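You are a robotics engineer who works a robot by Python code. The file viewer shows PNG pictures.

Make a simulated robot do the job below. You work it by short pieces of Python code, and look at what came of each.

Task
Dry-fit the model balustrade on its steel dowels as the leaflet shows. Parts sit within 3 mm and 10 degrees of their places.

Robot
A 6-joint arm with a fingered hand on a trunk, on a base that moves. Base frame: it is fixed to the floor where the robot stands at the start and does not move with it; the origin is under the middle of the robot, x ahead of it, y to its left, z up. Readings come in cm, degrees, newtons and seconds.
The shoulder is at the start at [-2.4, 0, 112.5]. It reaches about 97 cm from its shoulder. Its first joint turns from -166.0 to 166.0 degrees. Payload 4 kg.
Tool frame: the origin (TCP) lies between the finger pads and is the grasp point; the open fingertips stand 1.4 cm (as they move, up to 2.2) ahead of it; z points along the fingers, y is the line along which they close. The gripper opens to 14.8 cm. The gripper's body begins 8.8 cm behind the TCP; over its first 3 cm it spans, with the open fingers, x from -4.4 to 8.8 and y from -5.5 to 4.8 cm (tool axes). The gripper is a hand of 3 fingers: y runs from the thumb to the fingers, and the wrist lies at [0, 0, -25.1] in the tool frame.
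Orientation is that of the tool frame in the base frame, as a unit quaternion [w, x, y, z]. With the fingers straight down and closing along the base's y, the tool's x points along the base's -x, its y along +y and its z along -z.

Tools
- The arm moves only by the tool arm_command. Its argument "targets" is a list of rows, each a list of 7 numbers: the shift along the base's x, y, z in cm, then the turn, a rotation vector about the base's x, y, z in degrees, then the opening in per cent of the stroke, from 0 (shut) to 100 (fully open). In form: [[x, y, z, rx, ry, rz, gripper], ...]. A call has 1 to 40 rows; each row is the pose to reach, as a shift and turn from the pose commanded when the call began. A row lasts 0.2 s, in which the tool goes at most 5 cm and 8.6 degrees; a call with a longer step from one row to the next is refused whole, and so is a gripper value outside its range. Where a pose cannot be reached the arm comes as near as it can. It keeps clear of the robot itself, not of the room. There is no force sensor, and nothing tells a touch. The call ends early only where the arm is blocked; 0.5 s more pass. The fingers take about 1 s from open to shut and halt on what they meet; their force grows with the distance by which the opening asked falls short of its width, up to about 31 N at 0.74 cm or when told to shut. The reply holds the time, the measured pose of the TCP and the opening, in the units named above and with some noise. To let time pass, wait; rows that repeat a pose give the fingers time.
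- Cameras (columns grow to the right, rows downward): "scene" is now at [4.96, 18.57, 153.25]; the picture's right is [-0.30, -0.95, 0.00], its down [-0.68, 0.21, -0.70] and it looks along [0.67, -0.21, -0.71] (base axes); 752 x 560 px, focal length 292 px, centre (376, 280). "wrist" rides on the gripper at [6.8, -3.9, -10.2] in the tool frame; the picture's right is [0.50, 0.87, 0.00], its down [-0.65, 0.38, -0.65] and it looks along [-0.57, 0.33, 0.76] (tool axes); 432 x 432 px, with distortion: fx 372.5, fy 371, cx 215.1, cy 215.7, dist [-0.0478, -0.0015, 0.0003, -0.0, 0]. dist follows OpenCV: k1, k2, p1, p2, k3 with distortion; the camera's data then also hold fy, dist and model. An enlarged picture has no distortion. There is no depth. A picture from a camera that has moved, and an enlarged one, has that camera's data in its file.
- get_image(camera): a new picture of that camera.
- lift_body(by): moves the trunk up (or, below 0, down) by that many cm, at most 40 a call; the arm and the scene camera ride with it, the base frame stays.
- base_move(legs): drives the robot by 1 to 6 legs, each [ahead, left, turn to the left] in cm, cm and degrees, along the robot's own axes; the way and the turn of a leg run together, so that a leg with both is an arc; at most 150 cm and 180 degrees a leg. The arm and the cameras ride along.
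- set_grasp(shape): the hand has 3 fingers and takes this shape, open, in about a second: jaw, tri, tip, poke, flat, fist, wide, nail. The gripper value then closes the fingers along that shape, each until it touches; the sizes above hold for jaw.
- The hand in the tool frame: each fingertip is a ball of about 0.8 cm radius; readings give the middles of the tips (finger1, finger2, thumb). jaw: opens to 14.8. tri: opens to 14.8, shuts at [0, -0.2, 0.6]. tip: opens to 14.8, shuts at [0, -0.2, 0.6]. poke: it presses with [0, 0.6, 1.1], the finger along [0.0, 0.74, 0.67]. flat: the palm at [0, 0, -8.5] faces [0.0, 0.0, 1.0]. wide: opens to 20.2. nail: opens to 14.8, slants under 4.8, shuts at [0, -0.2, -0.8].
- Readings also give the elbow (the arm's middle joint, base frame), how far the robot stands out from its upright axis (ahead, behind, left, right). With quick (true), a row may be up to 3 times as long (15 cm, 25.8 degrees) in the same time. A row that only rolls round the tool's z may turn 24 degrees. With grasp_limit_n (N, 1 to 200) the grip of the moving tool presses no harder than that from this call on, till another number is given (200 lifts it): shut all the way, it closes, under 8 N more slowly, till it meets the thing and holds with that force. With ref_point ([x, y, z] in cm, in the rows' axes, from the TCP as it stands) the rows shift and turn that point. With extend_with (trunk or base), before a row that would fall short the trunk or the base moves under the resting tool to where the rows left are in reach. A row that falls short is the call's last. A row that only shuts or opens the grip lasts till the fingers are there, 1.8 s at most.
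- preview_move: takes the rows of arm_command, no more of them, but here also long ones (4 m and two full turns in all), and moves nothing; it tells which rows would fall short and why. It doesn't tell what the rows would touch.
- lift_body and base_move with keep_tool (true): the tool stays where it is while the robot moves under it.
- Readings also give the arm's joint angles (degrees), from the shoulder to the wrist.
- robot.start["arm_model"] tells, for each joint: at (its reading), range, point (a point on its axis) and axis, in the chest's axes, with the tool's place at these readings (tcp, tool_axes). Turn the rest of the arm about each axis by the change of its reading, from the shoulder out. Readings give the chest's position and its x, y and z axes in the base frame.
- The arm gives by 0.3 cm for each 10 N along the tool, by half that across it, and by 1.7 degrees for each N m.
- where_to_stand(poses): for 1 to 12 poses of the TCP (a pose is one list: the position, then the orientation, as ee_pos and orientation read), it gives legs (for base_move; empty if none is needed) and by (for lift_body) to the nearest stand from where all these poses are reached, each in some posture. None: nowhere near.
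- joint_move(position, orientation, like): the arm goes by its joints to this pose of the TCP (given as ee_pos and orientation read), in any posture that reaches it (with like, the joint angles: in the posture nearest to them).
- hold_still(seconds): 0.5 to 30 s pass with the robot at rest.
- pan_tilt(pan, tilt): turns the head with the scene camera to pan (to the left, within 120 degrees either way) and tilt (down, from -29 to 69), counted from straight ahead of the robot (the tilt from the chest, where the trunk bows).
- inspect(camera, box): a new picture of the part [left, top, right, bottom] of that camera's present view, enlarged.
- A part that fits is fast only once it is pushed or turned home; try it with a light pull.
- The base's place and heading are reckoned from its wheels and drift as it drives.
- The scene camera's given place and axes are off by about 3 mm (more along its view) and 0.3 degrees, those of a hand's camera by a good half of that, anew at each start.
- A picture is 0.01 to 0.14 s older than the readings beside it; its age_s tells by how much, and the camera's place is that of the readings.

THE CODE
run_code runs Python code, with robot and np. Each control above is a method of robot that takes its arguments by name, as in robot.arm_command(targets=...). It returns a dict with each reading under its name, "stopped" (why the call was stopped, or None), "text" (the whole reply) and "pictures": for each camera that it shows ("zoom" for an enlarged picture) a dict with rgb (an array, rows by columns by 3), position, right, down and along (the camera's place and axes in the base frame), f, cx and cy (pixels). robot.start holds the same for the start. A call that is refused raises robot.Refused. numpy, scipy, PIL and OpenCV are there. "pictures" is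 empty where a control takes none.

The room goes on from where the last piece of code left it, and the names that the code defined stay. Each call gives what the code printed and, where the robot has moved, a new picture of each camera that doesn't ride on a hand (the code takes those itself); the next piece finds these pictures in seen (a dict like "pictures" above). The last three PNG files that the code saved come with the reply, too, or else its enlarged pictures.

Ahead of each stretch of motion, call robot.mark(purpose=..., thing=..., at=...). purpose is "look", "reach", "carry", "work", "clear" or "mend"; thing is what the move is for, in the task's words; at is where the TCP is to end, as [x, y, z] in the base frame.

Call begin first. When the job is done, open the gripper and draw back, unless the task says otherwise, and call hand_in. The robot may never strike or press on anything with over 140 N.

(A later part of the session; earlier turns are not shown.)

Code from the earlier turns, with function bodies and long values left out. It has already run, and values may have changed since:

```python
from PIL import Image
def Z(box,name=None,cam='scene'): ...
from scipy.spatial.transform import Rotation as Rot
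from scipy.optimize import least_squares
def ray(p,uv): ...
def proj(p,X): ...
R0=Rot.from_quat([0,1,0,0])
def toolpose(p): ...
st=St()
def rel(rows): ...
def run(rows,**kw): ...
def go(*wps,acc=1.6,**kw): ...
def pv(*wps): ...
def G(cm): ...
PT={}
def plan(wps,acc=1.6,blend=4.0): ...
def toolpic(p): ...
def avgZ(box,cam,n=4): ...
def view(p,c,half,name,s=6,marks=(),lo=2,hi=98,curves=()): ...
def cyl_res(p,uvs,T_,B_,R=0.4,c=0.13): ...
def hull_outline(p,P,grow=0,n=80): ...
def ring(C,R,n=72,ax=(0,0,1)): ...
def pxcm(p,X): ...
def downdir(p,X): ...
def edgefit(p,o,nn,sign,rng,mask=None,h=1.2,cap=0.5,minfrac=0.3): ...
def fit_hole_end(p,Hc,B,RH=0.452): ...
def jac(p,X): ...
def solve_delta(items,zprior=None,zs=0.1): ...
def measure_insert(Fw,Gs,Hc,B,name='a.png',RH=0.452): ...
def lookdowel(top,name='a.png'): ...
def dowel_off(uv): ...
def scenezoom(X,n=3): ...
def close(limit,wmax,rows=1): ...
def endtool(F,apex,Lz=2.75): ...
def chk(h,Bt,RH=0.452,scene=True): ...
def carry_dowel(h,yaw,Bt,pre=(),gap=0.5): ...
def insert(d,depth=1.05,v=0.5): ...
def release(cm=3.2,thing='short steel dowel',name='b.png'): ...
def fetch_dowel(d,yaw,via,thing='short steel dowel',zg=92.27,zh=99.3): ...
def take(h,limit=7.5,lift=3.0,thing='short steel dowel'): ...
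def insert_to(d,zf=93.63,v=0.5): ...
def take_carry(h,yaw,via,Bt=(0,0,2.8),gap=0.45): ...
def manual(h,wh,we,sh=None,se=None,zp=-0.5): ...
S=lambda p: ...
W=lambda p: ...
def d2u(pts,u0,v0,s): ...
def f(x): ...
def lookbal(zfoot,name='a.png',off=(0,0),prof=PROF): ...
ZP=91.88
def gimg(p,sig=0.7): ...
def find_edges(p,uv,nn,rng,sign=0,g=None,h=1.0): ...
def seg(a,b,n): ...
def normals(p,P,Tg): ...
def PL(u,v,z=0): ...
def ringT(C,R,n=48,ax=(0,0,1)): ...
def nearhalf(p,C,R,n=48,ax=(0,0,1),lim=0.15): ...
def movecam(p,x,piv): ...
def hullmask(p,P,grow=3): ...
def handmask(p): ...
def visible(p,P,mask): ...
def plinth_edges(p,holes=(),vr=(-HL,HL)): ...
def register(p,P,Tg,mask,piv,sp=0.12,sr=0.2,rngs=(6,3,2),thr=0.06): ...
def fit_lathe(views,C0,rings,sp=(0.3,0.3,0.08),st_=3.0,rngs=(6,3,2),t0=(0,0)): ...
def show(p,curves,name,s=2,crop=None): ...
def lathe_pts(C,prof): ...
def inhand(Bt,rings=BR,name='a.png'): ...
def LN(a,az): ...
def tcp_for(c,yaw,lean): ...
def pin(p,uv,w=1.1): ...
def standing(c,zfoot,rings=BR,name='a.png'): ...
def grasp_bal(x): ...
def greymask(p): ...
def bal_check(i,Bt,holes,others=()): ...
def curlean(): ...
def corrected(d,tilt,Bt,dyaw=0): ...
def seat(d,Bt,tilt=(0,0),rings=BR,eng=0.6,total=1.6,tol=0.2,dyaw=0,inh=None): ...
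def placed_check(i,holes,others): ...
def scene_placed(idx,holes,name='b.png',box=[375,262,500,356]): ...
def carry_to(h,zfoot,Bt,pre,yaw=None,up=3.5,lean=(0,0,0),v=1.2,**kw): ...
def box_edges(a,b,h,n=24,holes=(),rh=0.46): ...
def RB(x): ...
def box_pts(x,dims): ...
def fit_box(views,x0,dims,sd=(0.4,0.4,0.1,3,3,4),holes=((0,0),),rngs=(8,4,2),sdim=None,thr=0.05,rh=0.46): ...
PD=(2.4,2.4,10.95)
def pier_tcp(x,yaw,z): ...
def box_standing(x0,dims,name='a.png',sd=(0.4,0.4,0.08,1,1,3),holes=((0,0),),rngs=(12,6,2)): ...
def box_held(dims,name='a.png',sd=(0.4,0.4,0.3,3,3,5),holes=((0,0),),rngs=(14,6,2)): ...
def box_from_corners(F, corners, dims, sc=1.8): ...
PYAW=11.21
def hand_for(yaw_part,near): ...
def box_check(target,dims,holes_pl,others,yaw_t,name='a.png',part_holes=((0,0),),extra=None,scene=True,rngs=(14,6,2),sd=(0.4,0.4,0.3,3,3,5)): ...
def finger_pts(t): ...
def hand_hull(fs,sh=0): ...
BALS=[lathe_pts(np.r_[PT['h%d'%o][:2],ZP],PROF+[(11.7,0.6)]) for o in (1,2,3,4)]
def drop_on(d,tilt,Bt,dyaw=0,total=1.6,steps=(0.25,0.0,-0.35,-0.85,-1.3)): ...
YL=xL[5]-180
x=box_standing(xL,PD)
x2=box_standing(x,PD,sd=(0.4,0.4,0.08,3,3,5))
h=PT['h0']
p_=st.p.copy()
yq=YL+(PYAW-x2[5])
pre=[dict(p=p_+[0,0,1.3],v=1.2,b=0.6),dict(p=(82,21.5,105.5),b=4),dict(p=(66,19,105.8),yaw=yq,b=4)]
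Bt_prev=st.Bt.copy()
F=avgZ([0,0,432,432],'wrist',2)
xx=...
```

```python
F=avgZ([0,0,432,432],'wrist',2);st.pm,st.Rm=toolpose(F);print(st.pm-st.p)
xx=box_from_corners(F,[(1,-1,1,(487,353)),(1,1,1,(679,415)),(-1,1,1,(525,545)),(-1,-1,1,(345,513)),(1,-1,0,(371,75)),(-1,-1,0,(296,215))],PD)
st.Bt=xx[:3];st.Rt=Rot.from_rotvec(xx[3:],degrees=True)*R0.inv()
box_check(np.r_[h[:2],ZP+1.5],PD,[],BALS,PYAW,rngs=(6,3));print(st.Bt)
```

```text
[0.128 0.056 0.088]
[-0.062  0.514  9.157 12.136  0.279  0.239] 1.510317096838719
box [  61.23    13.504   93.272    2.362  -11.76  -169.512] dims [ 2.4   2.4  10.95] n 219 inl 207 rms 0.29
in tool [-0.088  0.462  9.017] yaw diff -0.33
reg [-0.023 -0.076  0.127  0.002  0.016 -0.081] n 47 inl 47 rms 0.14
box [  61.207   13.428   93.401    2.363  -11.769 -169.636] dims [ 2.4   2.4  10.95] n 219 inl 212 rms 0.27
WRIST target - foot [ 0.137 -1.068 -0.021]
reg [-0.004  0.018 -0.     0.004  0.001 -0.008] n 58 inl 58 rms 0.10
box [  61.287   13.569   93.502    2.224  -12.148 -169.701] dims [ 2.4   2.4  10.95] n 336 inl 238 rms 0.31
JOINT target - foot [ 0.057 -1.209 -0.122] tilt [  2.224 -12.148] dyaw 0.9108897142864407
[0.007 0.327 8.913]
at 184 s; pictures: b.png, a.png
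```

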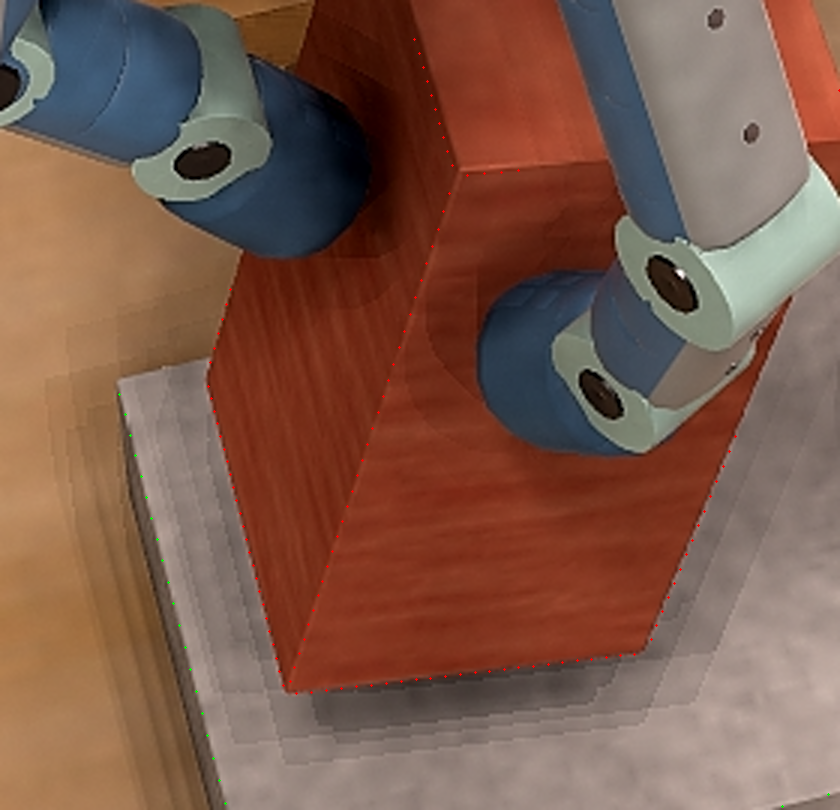

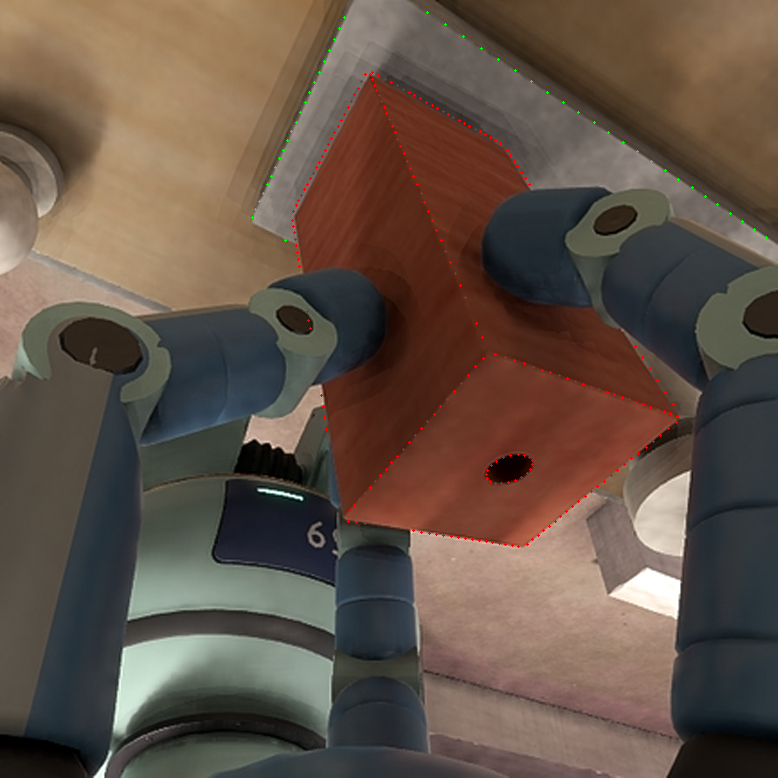

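```python
robot.mark(purpose='mend',thing='pier',at=[61.15,12.7,102.6])
p_=st.p.copy();Bt_prev=st.Bt.copy()
go(dict(p=p_+[0,-0.2,0.5],v=0.7,b=0.2),dict(p=p_+[0.07,-1.2,0.45],v=0.7))
box_check(np.r_[h[:2],ZP+1.5],PD,[],BALS,PYAW,rngs=(12,6,3));print('moved in hand',st.Bt-Bt_prev)
```

```text
t 185.0 cmd [ 61.159  12.728 102.651] cam-cmd [ 0.067  0.155 -0.07 ] ee-cmd [-0.099  0.092 -0.081] yaw -169.01 tilt [ 0.006 -0.213] w 3.3 tips [[3.03, 1.44, 0.57], [-2.92, 1.54, 0.6], [0.0, -0.6, 0.15]]
box [  61.109   12.713   93.537    3.685  -14.592 -168.813] dims [ 2.4   2.4  10.95] n 219 inl 200 rms 0.25
in tool [-0.152  0.178  9.044] yaw diff 0.37
reg [ 0.114 -0.131 -0.012 -0.006 -0.005 -0.082] n 45 inl 45 rms 0.10
box [  61.223   12.581   93.522    3.65   -14.599 -168.862] dims [ 2.4   2.4  10.95] n 216 inl 205 rms 0.24
WRIST target - foot [ 0.121 -0.221 -0.142]
reg [ 0.022 -0.003  0.007  0.003  0.001 -0.012] n 58 inl 58 rms 0.09
box [  61.235   12.593   93.545    3.664  -14.569 -168.978] dims [ 2.4   2.4  10.95] n 335 inl 322 rms 0.30
JOINT target - foot [ 0.108 -0.233 -0.165] tilt [  3.664 -14.569] dyaw 0.18778608093290927
moved in hand [-0.15  -0.166  0.11 ]
at 185 s; pictures: scene, b.png, a.png
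```

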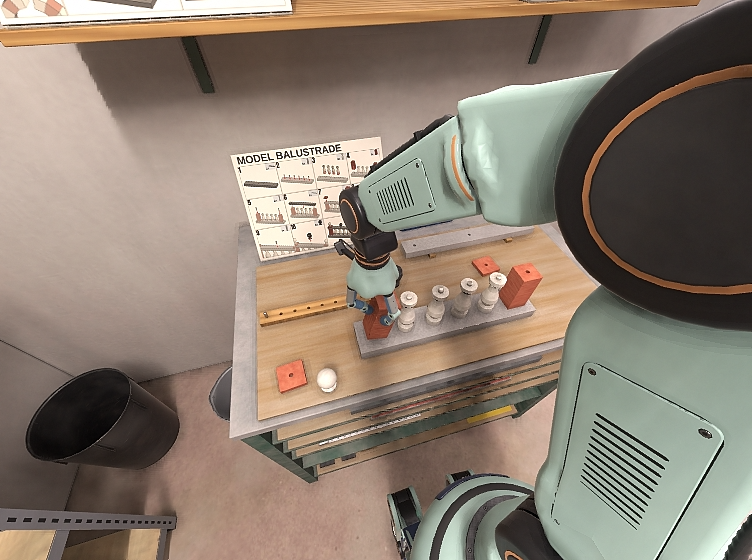

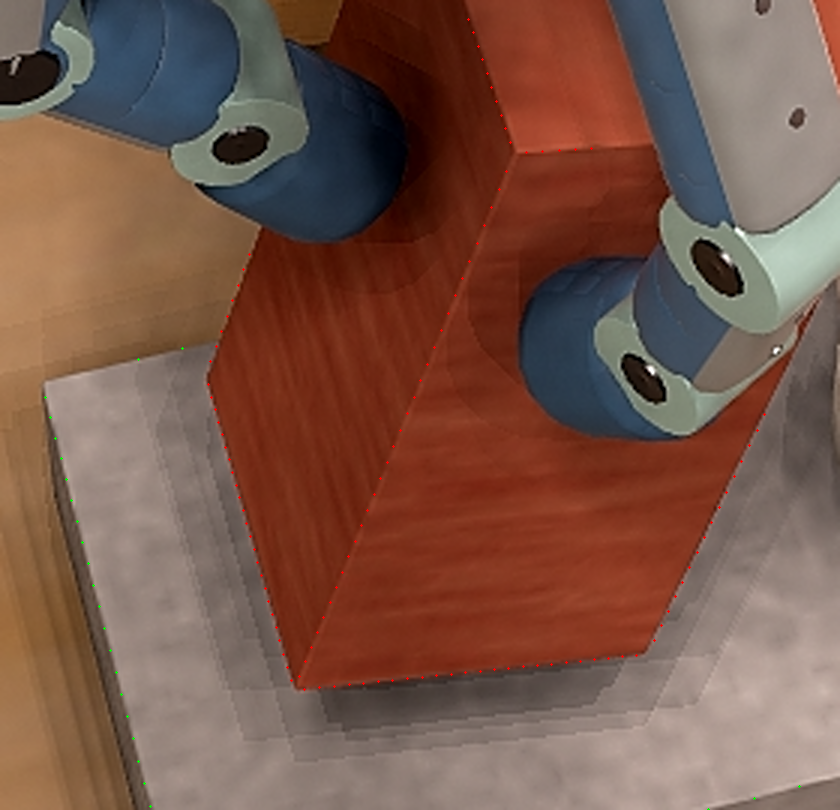

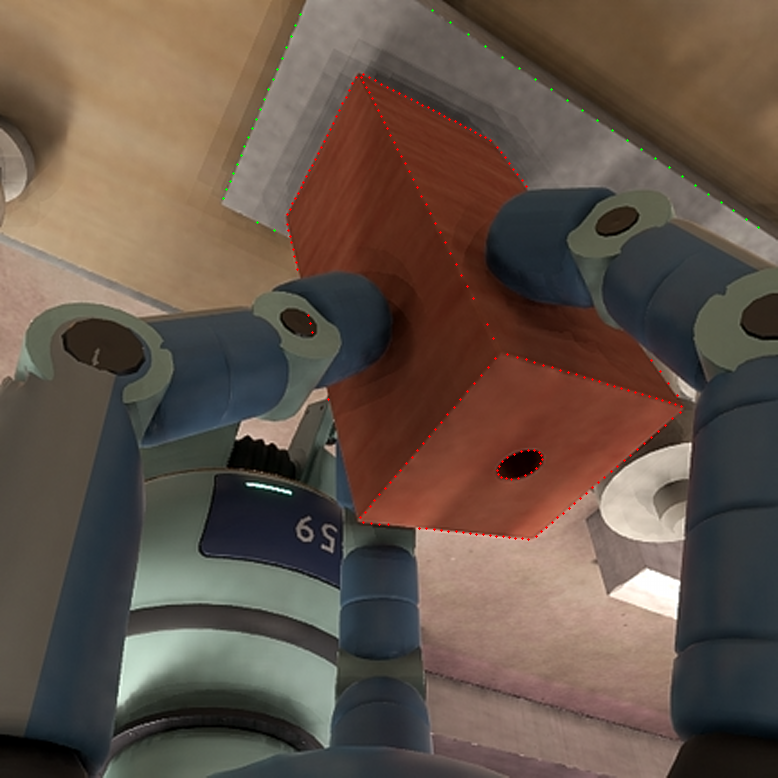

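```python
p_=st.p.copy();Bt_prev=st.Bt.copy()
rows=np.array([np.r_[p_+d_,st.yaw,0,curlean()] for d_ in [(0.11,-0.28,-0.08),(0.13,-0.35,-0.4),(0.13,-0.33,-0.72)]])
run(rows)
box_check(np.r_[h[:2],ZP+1.5],PD,[],BALS,PYAW,rngs=(12,6,3));print('moved in hand',st.Bt-Bt_prev)
```

```text
t 186.1 cmd [ 61.289  12.398 101.931] cam-cmd [ 0.024  0.136 -0.15 ] ee-cmd [-0.049  0.012 -0.121] yaw -168.97 tilt [-0.071 -0.243] w 3.31 tips [[2.88, 1.47, 0.65], [-2.92, 1.54, 0.6], [0.0, -0.6, 0.15]]
box [  61.206   12.6     92.699    3.186  -15.295 -169.106] dims [ 2.4   2.4  10.95] n 222 inl 211 rms 0.29
in tool [-0.102 -0.043  9.083] yaw diff 0.08
reg [ 0.146 -0.116  0.039 -0.003  0.015 -0.1  ] n 45 inl 45 rms 0.12
box [  61.355   12.49    92.742    3.212  -15.325 -169.283] dims [ 2.4   2.4  10.95] n 220 inl 211 rms 0.29
WRIST target - foot [-0.011 -0.13   0.638]
reg [ 0.028  0.01   0.006  0.005  0.002 -0.021] n 58 inl 58 rms 0.11
box [  61.369   12.505   92.772    3.216  -15.286 -169.452] dims [ 2.4   2.4  10.95] n 340 inl 328 rms 0.33
JOINT target - foot [-0.026 -0.145  0.608] tilt [  3.216 -15.286] dyaw 0.6624682959702568
moved in hand [ 0.041 -0.24   0.023]
at 187 s; pictures: scene, b.png, a.png
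```

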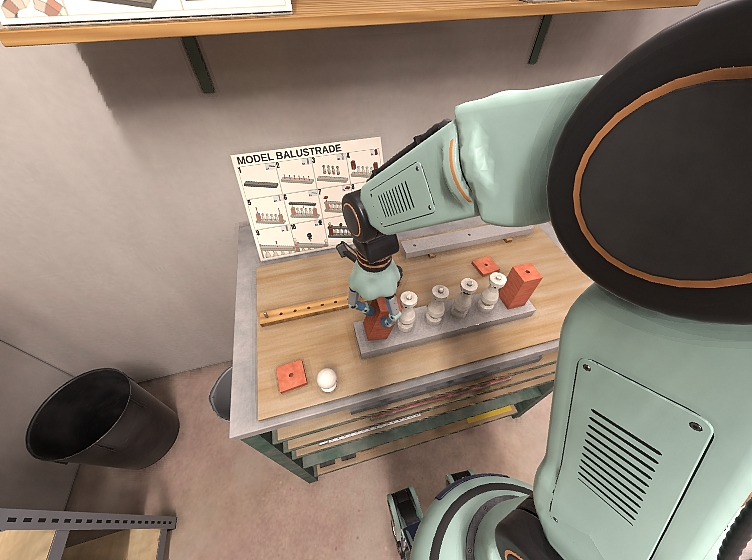

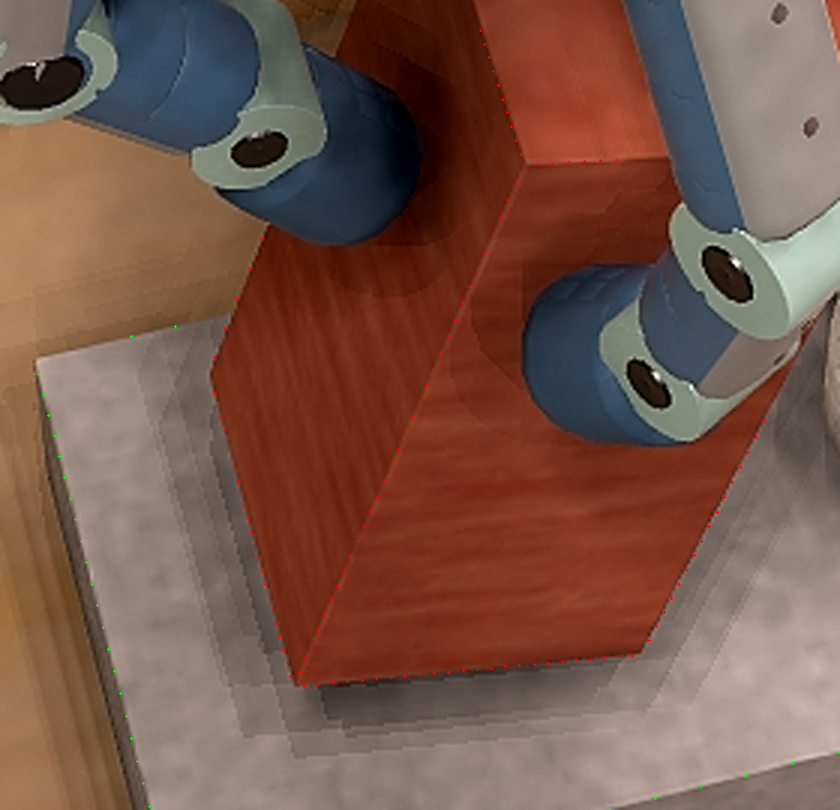

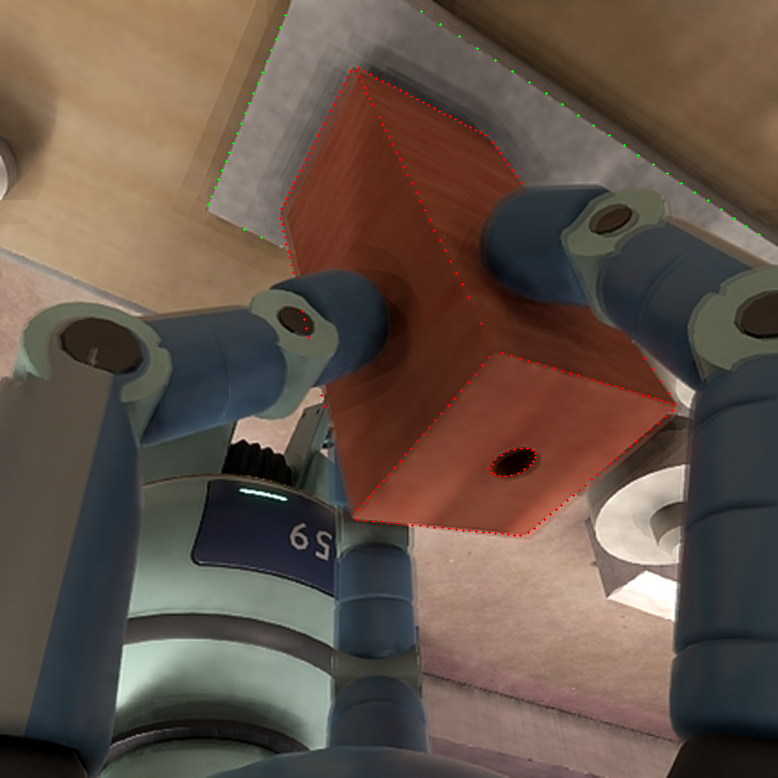

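```python
rows=[]
for f_ in [0.1,0.3,0.55,0.8,1.0,1.03,1.05]:
    dz=-0.95*min(1,(f_/1.04)**2.2)
    c=corrected([-0.02*min(f_,1),-0.1*min(f_,1),dz],st.x[3:5]*f_,st.Bt,st.dyaw*min(f_,1));rows.append(np.r_[c['p'],c['yaw'],0,c['lean']])
rows=np.array(rows);print(rows);print(robot.preview_move(targets=rel(rows))['text'])
Bt_prev=st.Bt.copy();run(rows)
box_check(np.r_[h[:2],ZP],PD,[],BALS,PYAW,rngs=(14,6,3));print('moved in hand',st.Bt-Bt_prev)
```

```text
[[  61.236   12.629  101.925 -169.119    0.      -1.528   -0.323    0.   ]
 [  61.129   13.091  101.846 -168.986    0.      -4.582   -0.981    0.   ]
 [  60.992   13.665  101.608 -168.821    0.      -8.396   -1.822    0.   ]
 [  60.853   14.233  101.201 -168.655    0.     -12.204   -2.686    0.   ]
 [  60.74    14.68   100.747 -168.523    0.     -15.248   -3.393    0.   ]
 [  60.725   14.75   100.669 -168.523    0.     -15.705   -3.495    0.   ]
 [  60.714   14.796  100.636 -168.523    0.     -16.01    -3.563    0.   ]]
every row is in reach
fingertips at the last pose, as now bent (base frame): [[63.8, 14.0, 100.4], [58.2, 12.8, 100.4], [60.6, 15.4, 100.2]]
t 188.5 cmd [ 60.714  14.796 100.636] cam-cmd [ 0.17   0.117 -0.073] ee-cmd [ 0.006  0.034 -0.046] yaw -168.39 tilt [-3.736 15.665] w 3.16 tips [[3.06, 1.39, 0.61], [-2.85, 1.27, 0.54], [0.0, -0.6, 0.15]]
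box [  61.343   12.528   91.838   -0.082   -0.075 -168.496] dims [ 2.4   2.4  10.95] n 226 inl 209 rms 0.29
in tool [-0.112 -0.121  9.055] yaw diff 0.03
reg [ 0.09  -0.046  0.057  0.003 -0.001 -0.128] n 55 inl 55 rms 0.08
box [  61.433   12.482   91.895   -0.093   -0.09  -168.598] dims [ 2.4   2.4  10.95] n 227 inl 216 rms 0.29
WRIST target - foot [-0.089 -0.122 -0.015]
reg [ 0.014  0.014  0.004  0.005  0.001 -0.025] n 59 inl 59 rms 0.13
box [  61.459   12.53    91.948   -0.026    0.03  -168.636] dims [ 2.4   2.4  10.95] n 368 inl 353 rms 0.35
JOINT target - foot [-0.115 -0.17  -0.068] tilt [-0.026  0.03 ] dyaw -0.15356621474126086
moved in hand [ 0.006 -0.083 -0.057]
at 189 s; pictures: scene, b.png, a.png
```

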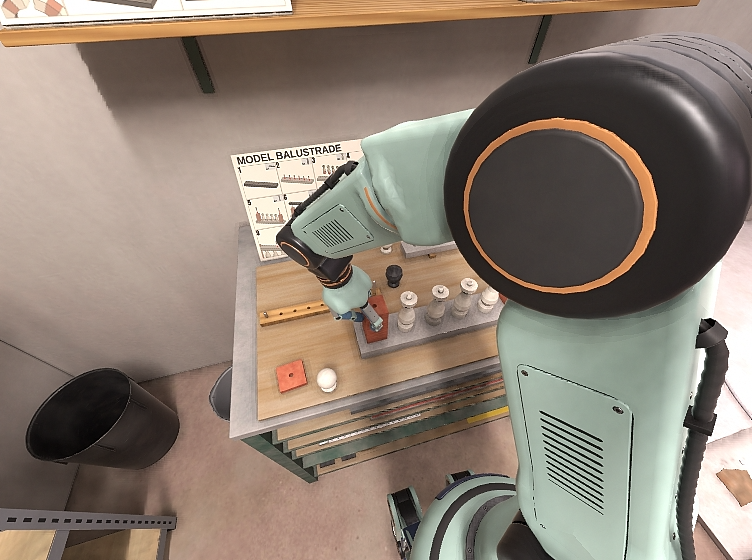

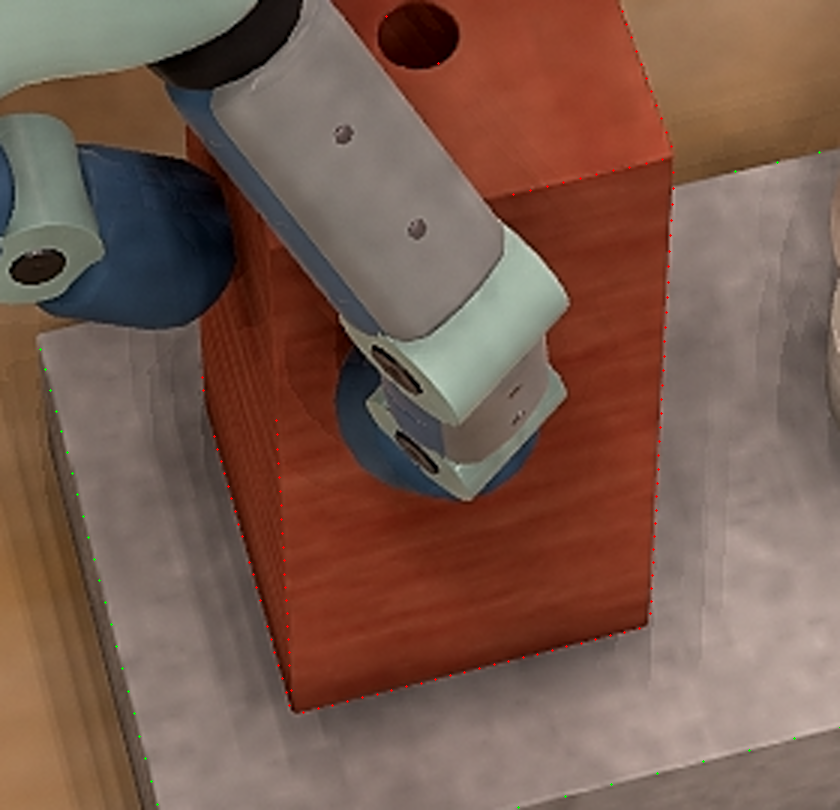

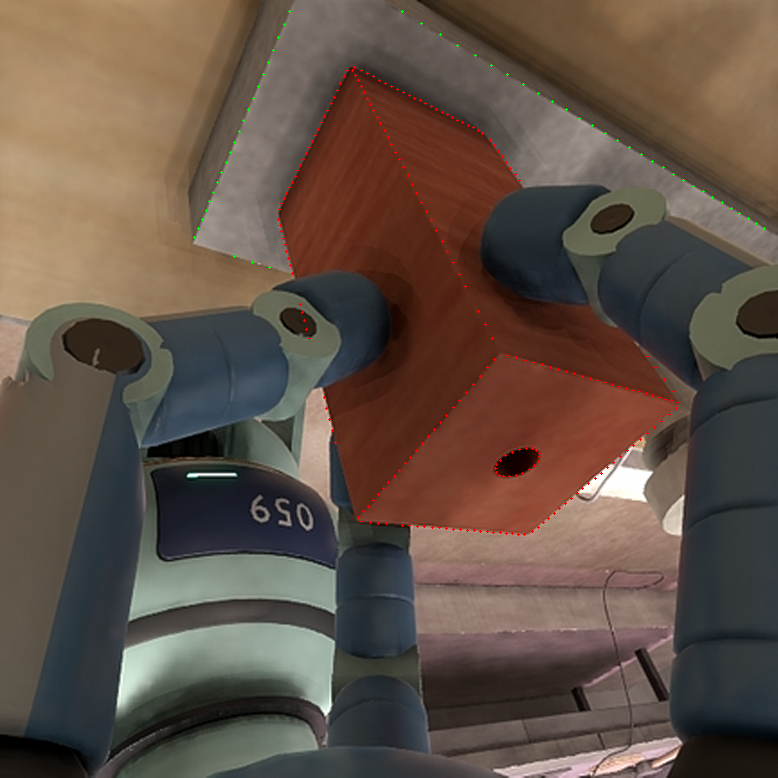

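```python
p_=st.p.copy();l=curlean()
rows=np.array([np.r_[p_+d_,st.yaw,0,l] for d_ in [(-0.07,-0.2,0.14),(-0.09,-0.26,-0.05)]])
run(rows)
box_check(np.r_[h[:2],ZP],PD,[],BALS,PYAW,rngs=(8,4,2))
```

```text
t 189.2 cmd [ 60.624  14.536 100.586] cam-cmd [-0.031  0.116  0.1  ] ee-cmd [0.006 0.024 0.164] yaw -168.42 tilt [-3.743 15.627] w 3.21 tips [[3.06, 1.39, 0.61], [-2.89, 1.39, 0.57], [0.0, -0.6, 0.15]]
box [  61.066   12.293   91.948   -0.106   -0.298 -168.4  ] dims [ 2.4   2.4  10.95] n 219 inl 206 rms 0.27
in tool [-0.094 -0.14   9.062] yaw diff 0.12
reg [ 0.222  0.015 -0.016 -0.01  -0.008 -0.13 ] n 53 inl 53 rms 0.11
box [  61.289   12.31    91.933   -0.112   -0.298 -168.532] dims [ 2.4   2.4  10.95] n 224 inl 213 rms 0.29
WRIST target - foot [ 0.055  0.05  -0.053]
reg [ 0.027  0.006  0.     0.007  0.004 -0.028] n 59 inl 59 rms 0.12
box [  61.304   12.348   91.973   -0.05    -0.209 -168.502] dims [ 2.4   2.4  10.95] n 356 inl 340 rms 0.34
JOINT target - foot [ 0.04   0.012 -0.093] tilt [-0.05  -0.209] dyaw -0.2875316817736291
at 189 s; pictures: scene, b.png, a.png
```

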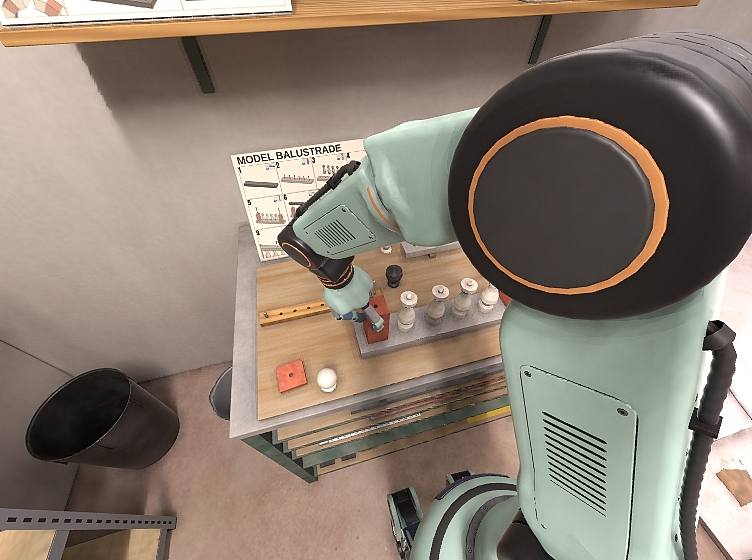

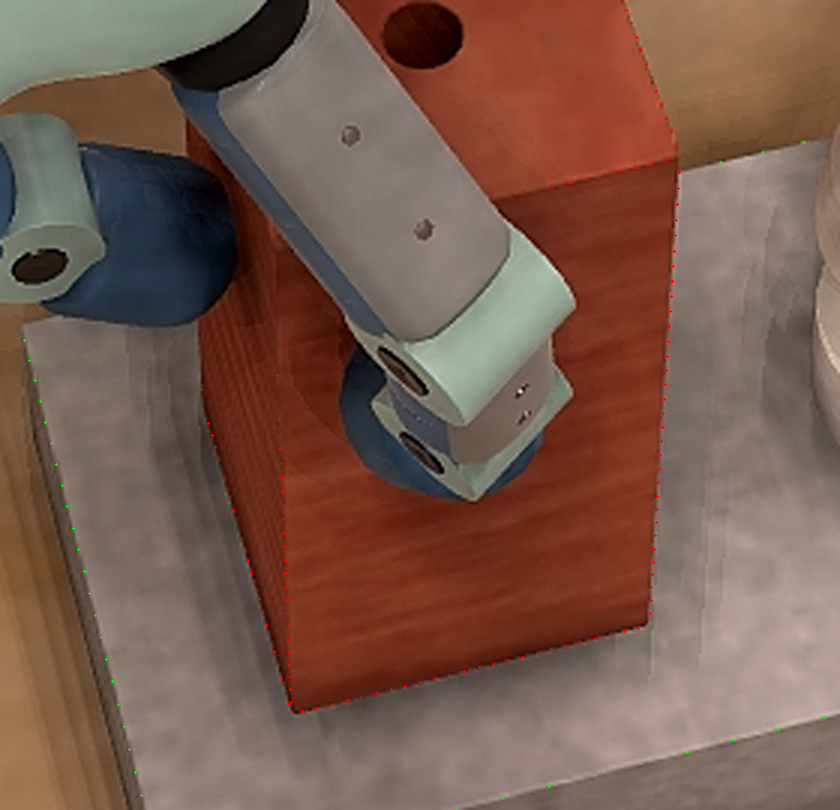

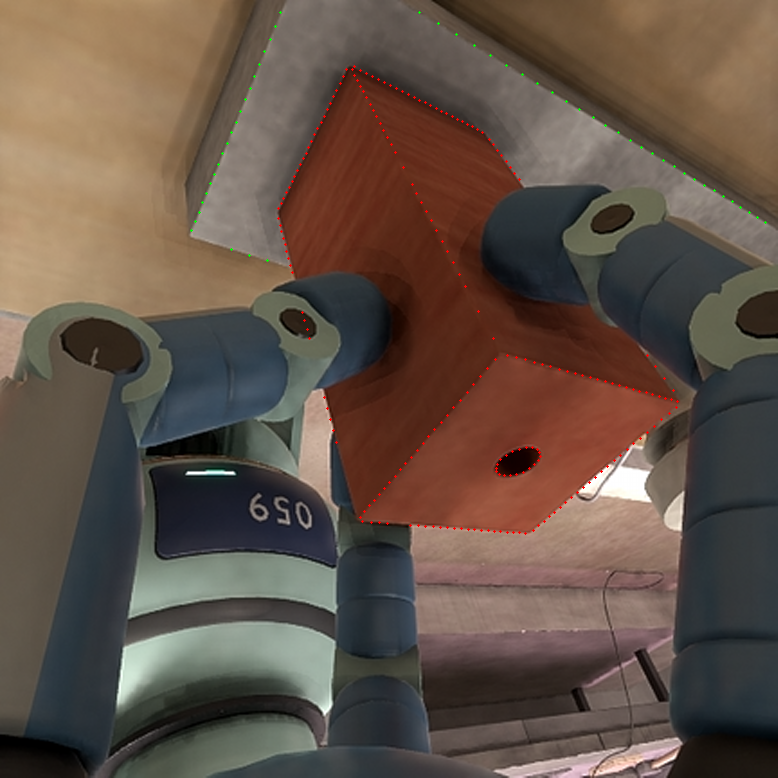

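```python
w=release(7.0,'pier');assert w>6
d=PT['d7'];p_=st.p.copy();l=curlean()
wps=[dict(p=p_+[0,1,6.5],b=3,v=2.5,lean=l*0.8),dict(p=(71,17,107),yaw=-166,g=G(4.0),b=3),dict(p=(d[0]-0.03,d[1]+0.02,101),g=G(3.4),b=2),dict(p=(d[0]-0.03,d[1]+0.02,93.65),v=1.8)]
print(plan(wps)[:,:5]);pv(*wps)
```

```text
t 190.7 cmd [ 60.624  14.536 100.586] cam-cmd [ 0.011  0.099 -0.162] ee-cmd [ 0.056  0.094 -0.136] yaw -168.50 tilt [-3.677 15.655] w 6.96 tips [[3.77, 2.19, 0.6], [-3.71, 2.14, 0.59], [-0.05, -4.28, 0.56]]
[[  60.624   14.647  101.306 -168.523   47.297]
 [  60.624   14.953  103.294 -168.523   47.297]
 [  60.924   15.365  105.698 -168.45    46.711]
 [  63.904   15.999  107.059 -167.725   40.891]
 [  68.017   16.579  107.025 -166.725   32.854]
 [  71.574   16.497  105.286 -166.029   26.105]
 [  73.029   15.581  101.859 -166.      23.643]
 [  73.424   15.305   99.363 -166.      22.983]
 [  73.431   15.3     97.677 -166.      22.973]
 [  73.431   15.3     96.016 -166.      22.973]
 [  73.431   15.3     94.38  -166.      22.973]
 [  73.431   15.3     93.65  -166.      22.973]]
12 every row is in reach
at 191 s; pictures: scene, b.png
```

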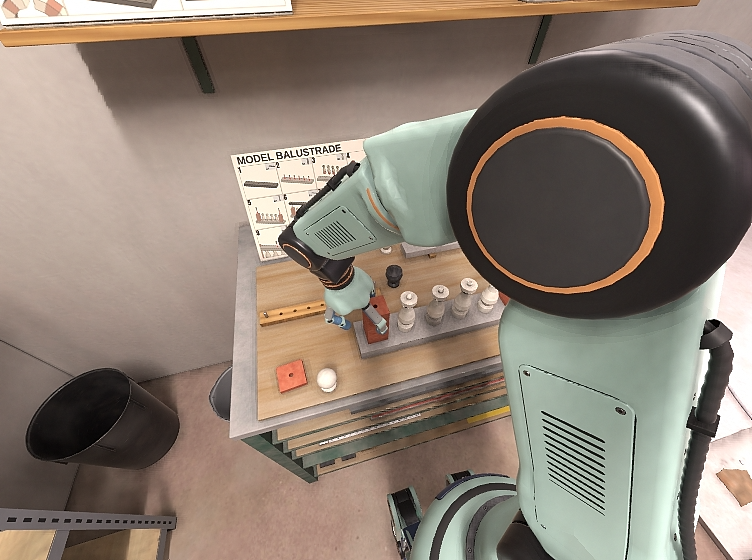

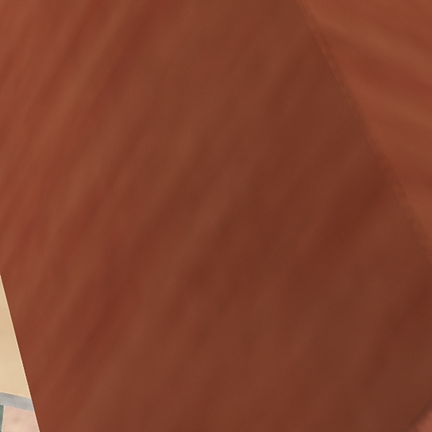

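```python
robot.mark(purpose='reach',thing='long steel dowel',at=[d[0],d[1],93.65])
wps=[dict(p=p_+[0,1,6.5],b=3,v=2.5,lean=l*0.8),dict(p=(71,17,107),yaw=-166,g=G(3.4),b=3),dict(p=(d[0]-0.03,d[1]+0.02,102),b=2),dict(p=(d[0]-0.03,d[1]+0.02,98.0),v=2.2)]
go(*wps)
def looklong(top,name='a.png'):
    F=avgZ([146,60,286,260],'wrist',2);tp=toolpic(F);zt=(st.pm[2]+st.r['ee_pos'][2])/2-top
    view(F,(216,216),216,name,s=2,curves=[proj(tp,ring([0,0,zt],0.27,24)),proj(tp,ring([0,0,zt+4.95],0.45,24))],lo=0.2,hi=99.8);st.F=F;st.zt=zt
looklong(95.47)
```

```text
t 193.0 cmd [73.431 15.3   98.   ] cam-cmd [ 0.054 -0.027  0.005] ee-cmd [ 0.099 -0.05  -0.07 ] yaw -165.86 tilt [ 0.18  -0.136] w 3.28 tips [[2.06, 1.24, 0.57], [-2.13, 1.14, 0.48], [0.05, -2.41, 0.53]]
at 193 s; pictures: scene, a.png
```

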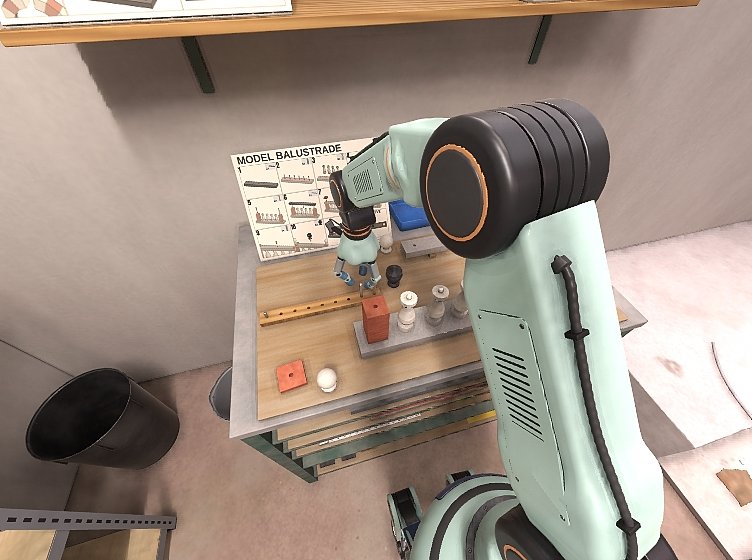

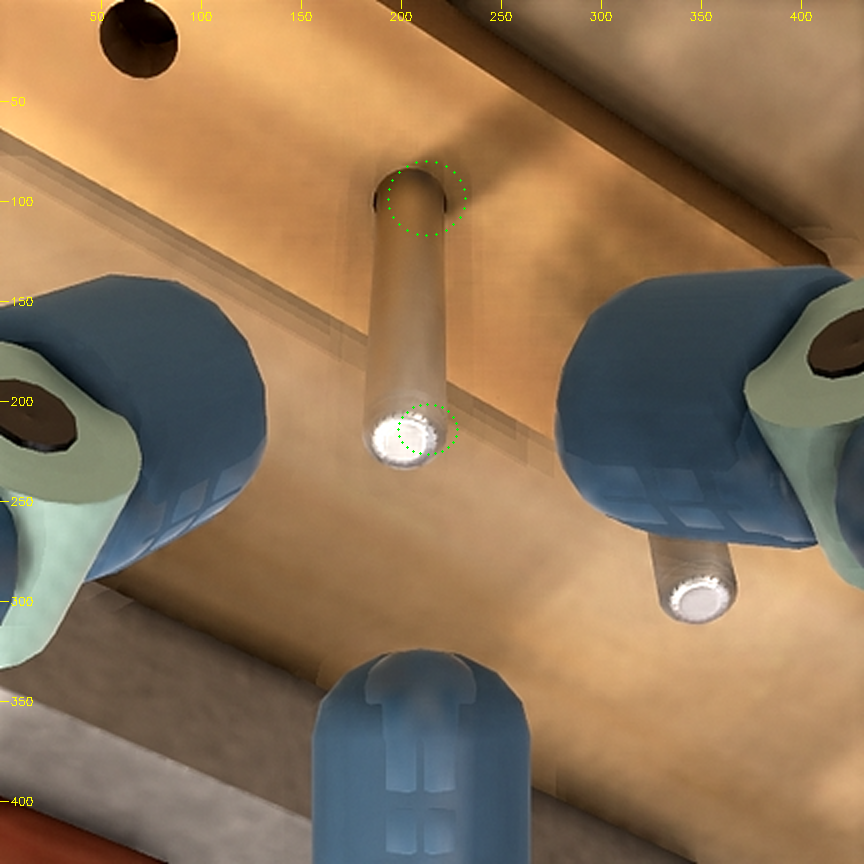

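```python
o=dowel_off((205,220));print(o)
go(dict(p=np.r_[st.p[:2]+o[:2],93.65],v=1.6))
F1_=Z([146,60,286,260],None,'wrist')
w=close(7.5,1.0,rows=9)
F2_=Z([146,60,286,260],None,'wrist');Image.fromarray(np.hstack([F1_['rgb'],F2_['rgb']]).astype('uint8')).save('a.png')
Gs=avgZ([320,265,445,359],'scene');fs=S(Gs)
xP0,cu=fit_box([(fs,handmask(Gs))],np.r_[PT['h0'][:2],ZP,0,0,PYAW],PD,sd=(0.4,0.4,0.02,0.1,0.1,3),sdim=(.05,.05,.2));show(Gs,cu,'b.png',s=1.3);print(xP0[:2]-PT['h0'][:2])
```

```text
[-0.198  0.03   0.   ]
t 194.3 cmd [73.233 15.33  93.65 ] cam-cmd [ 0.123  0.073 -0.001] ee-cmd [ 0.047  0.17  -0.07 ] yaw -165.98 tilt [ 0.059 -0.182] w 3.4 tips [[2.18, 1.22, 0.62], [-2.18, 1.25, 0.57], [-0.04, -2.48, 0.57]]
t 197.4 cmd [73.233 15.33  93.65 ] cam-cmd [ 0.151  0.077 -0.058] ee-cmd [ 0.077 -0.02   0.03 ] yaw -165.98 tilt [ 0.01  -0.204] w 0.32 tips [[0.81, 0.38, 0.73], [-1.03, 0.59, 0.65], [0.01, -0.87, 0.62]]
box [61.317 12.329 91.88  -0.038 -0.06  11.673] dims [ 2.399  2.394 10.967] n 258 inl 251 rms 0.23
[-0.027 -0.031]
at 197 s; pictures: scene, a.png, b.png
```

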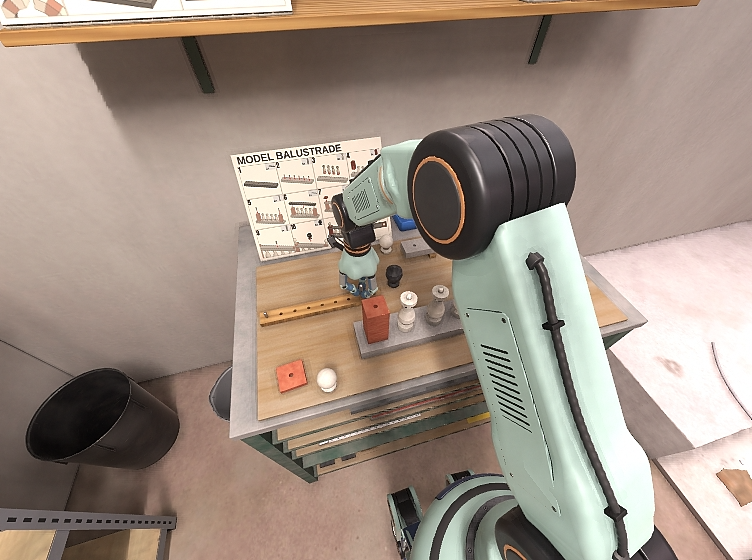

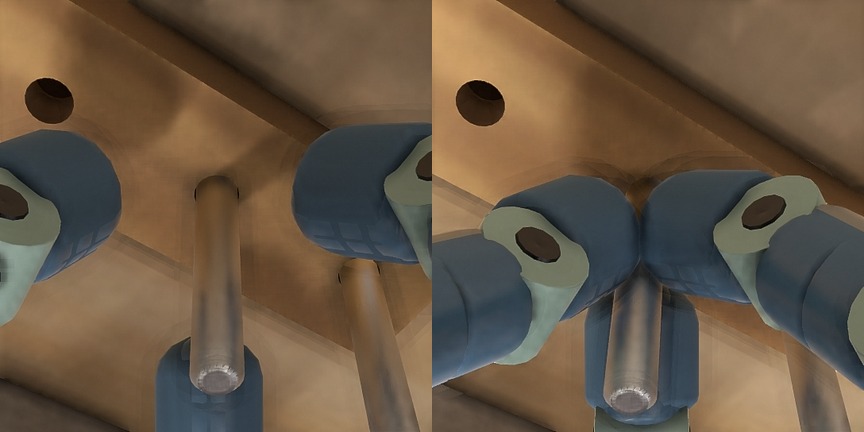

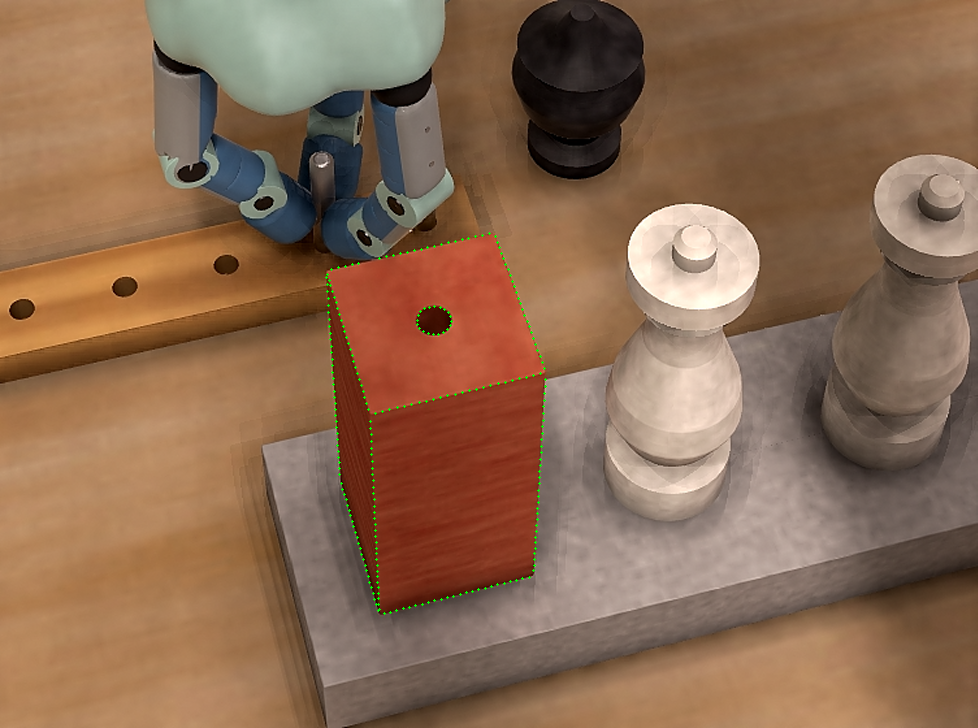

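```python
ZT=102.85;hp=np.r_[xP0[:2],ZT];p_=st.p.copy()
robot.mark(purpose='carry',thing='long steel dowel',at=[hp[0],hp[1],106])
carry_to(hp,ZT+0.8,np.array([0.05,0.05,4.4]),[dict(p=p_+[0,0,1.8],v=1.0,b=0.2),dict(p=p_+[-1,0,16.5],v=3.5,b=4)],yaw=-156,up=2.2)
def long_views(hp,name='a.png',Bt=(0,0,4.4)):
    st.Fw=avgZ([166,95,266,275],'wrist',3);st.Gs=scenezoom(hp+[0,0,3]);fs=S(st.Gs)
    a=view(st.Fw,(216,216),216,None,s=2,lo=0.5,hi=99.5);u=proj(fs,hp+[0,0,3.2]);b=view(st.Gs,u,72,None,s=6,lo=0.5,hi=99.5)
    Image.fromarray(a).save('a.png');Image.fromarray(b).save('b.png')
long_views(hp)
```

```text
t 200.2 cmd [ 61.231  12.374 108.05 ] cam-cmd [-0.017 -0.021 -0.04 ] ee-cmd [-0.081  0.026 -0.12 ] yaw -155.94 tilt [-0.27   0.191] w 0.31 tips [[0.63, 0.38, 0.61], [-1.0, 0.64, 0.5], [0.01, -0.87, 0.62]]
at 200 s; pictures: scene, a.png, b.png
```

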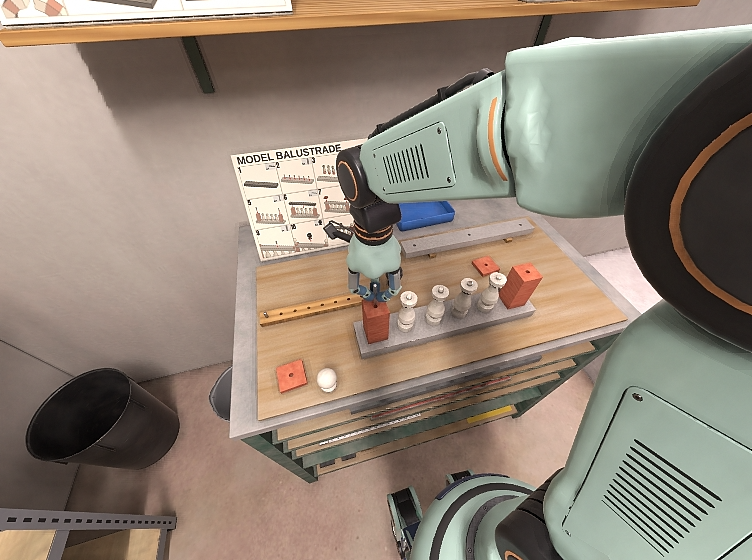

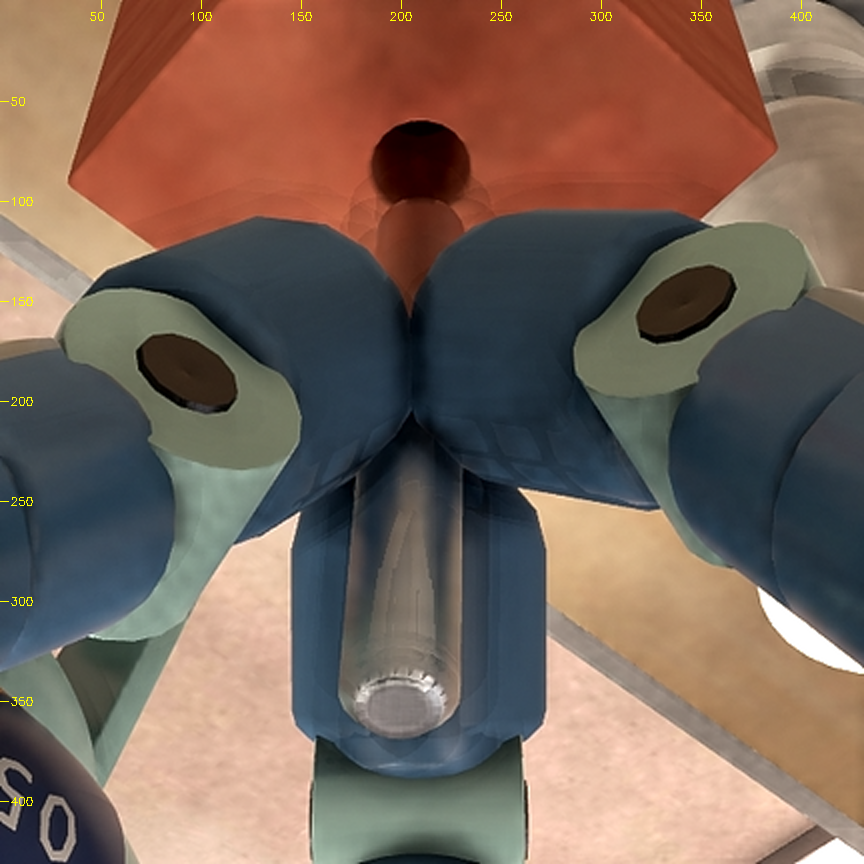

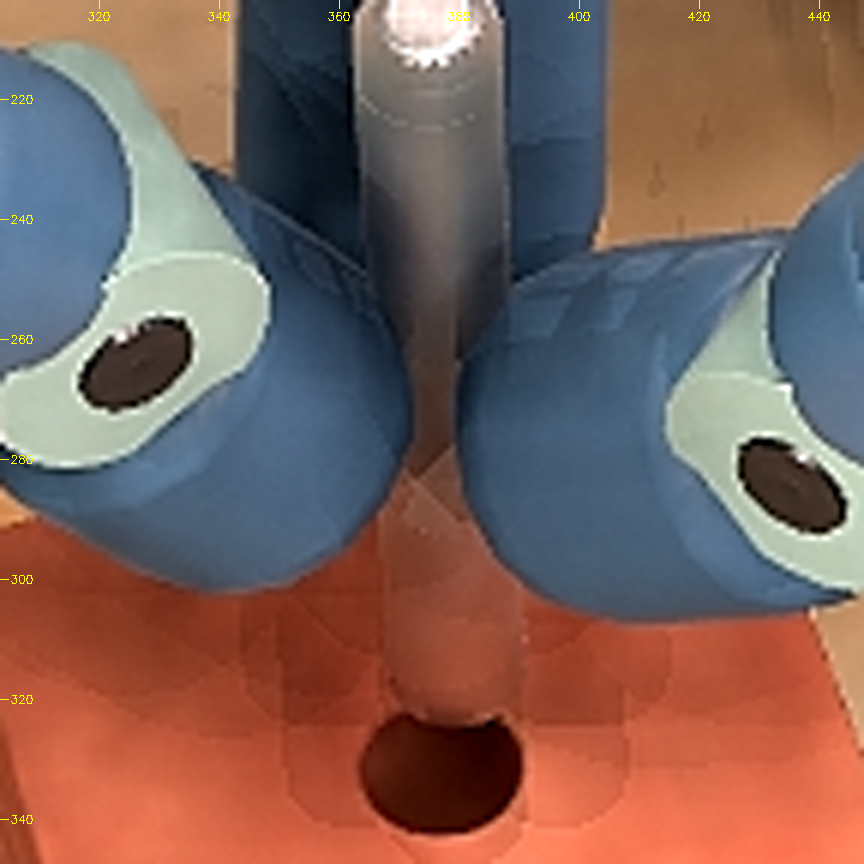

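```python
def anchored(p,X,uv):
    o,d=ray(p,uv);t=(X-o)@d;q_=dict(p);q_['position']=X-d*t;return q_
def long_fit(hp,wh,wt,wo,sh,stp,so):
    fw=anchored(W(st.Fw),hp,wh);fs=anchored(S(st.Gs),hp,sh);print('cam shifts',fw['position']-W(st.Fw)['position'],fs['position']-S(st.Gs)['position'])
    def f(x):
        T_,B_=x[:3],x[3:6]
        return np.r_[(proj(fw,T_)-wt)/pxcm(fw,T_),(proj(fs,T_)-stp)/pxcm(fs,T_),cyl_res(fw,np.array(wo,float),T_,B_),cyl_res(fs,np.array(so,float),T_,B_)]
    s=least_squares(f,np.r_[hp+[0,0,7],hp+[0,0,0.8]],diff_step=1e-4);T_,B_=s.x[:3],s.x[3:];a=(T_-B_);L=np.linalg.norm(a)
    st.d=hp-B_;st.tilt=np.degrees(a[:2]/L);st.Bt=st.Rm.inv().apply(B_-st.pm-(fw['position']-W(st.Fw)['position']))
    print('res',s.fun,'L',L,'hole-end',st.d,'tilt',st.tilt,'Bt',st.Bt)
long_fit(hp,(210,81.5),(199,352),[(210,98),(189,118),(231,118),(196,103),(224,103)],(377,331.3),(375.5,207),[(379.5,324.5),(367.5,312),(391,312),(371,321.5),(388,321.5)])
```

```text
cam shifts [ 0.16   0.011 -0.054] [-0.005  0.012 -0.004]
res [ 0.006  0.004 -0.006  0.004 -0.005 -0.033 -0.01  -0.019 -0.002  0.005  0.018 -0.012  0.014  0.005] L 6.10157805480107 hole-end [ 0.087  0.096 -1.011] tilt [-1.006  1.222] Bt [-0.198  0.041  4.094]
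at 200 s; pictures: none, as the robot has not moved
```

```python
def long_insert(depth=1.25):
    c=corrected([st.d[0],st.d[1],0],st.tilt,st.Bt);at=lambda dz,**k:dict(c,p=c['p']+[0,0,dz],**k)
    go(at(min(0,st.d[2]+0.45),v=0.5,b=0.05),at(st.d[2]-depth,v=0.5))
    F=Z([166,95,266,275],None,'wrist');Image.fromarray(np.hstack([st.Fw['rgb'],F['rgb']]).astype('uint8')).save('a.png')
long_insert()
```

```text
t 201.8 cmd [ 61.39   12.383 105.787] cam-cmd [ 0.197 -0.013 -0.102] ee-cmd [-0.09   0.017 -0.187] yaw -156.01 tilt [ 0.796 -1.389] w 0.31 tips [[0.63, 0.38, 0.61], [-1.0, 0.64, 0.5], [0.01, -0.87, 0.62]]
at 202 s; pictures: scene, a.png
```

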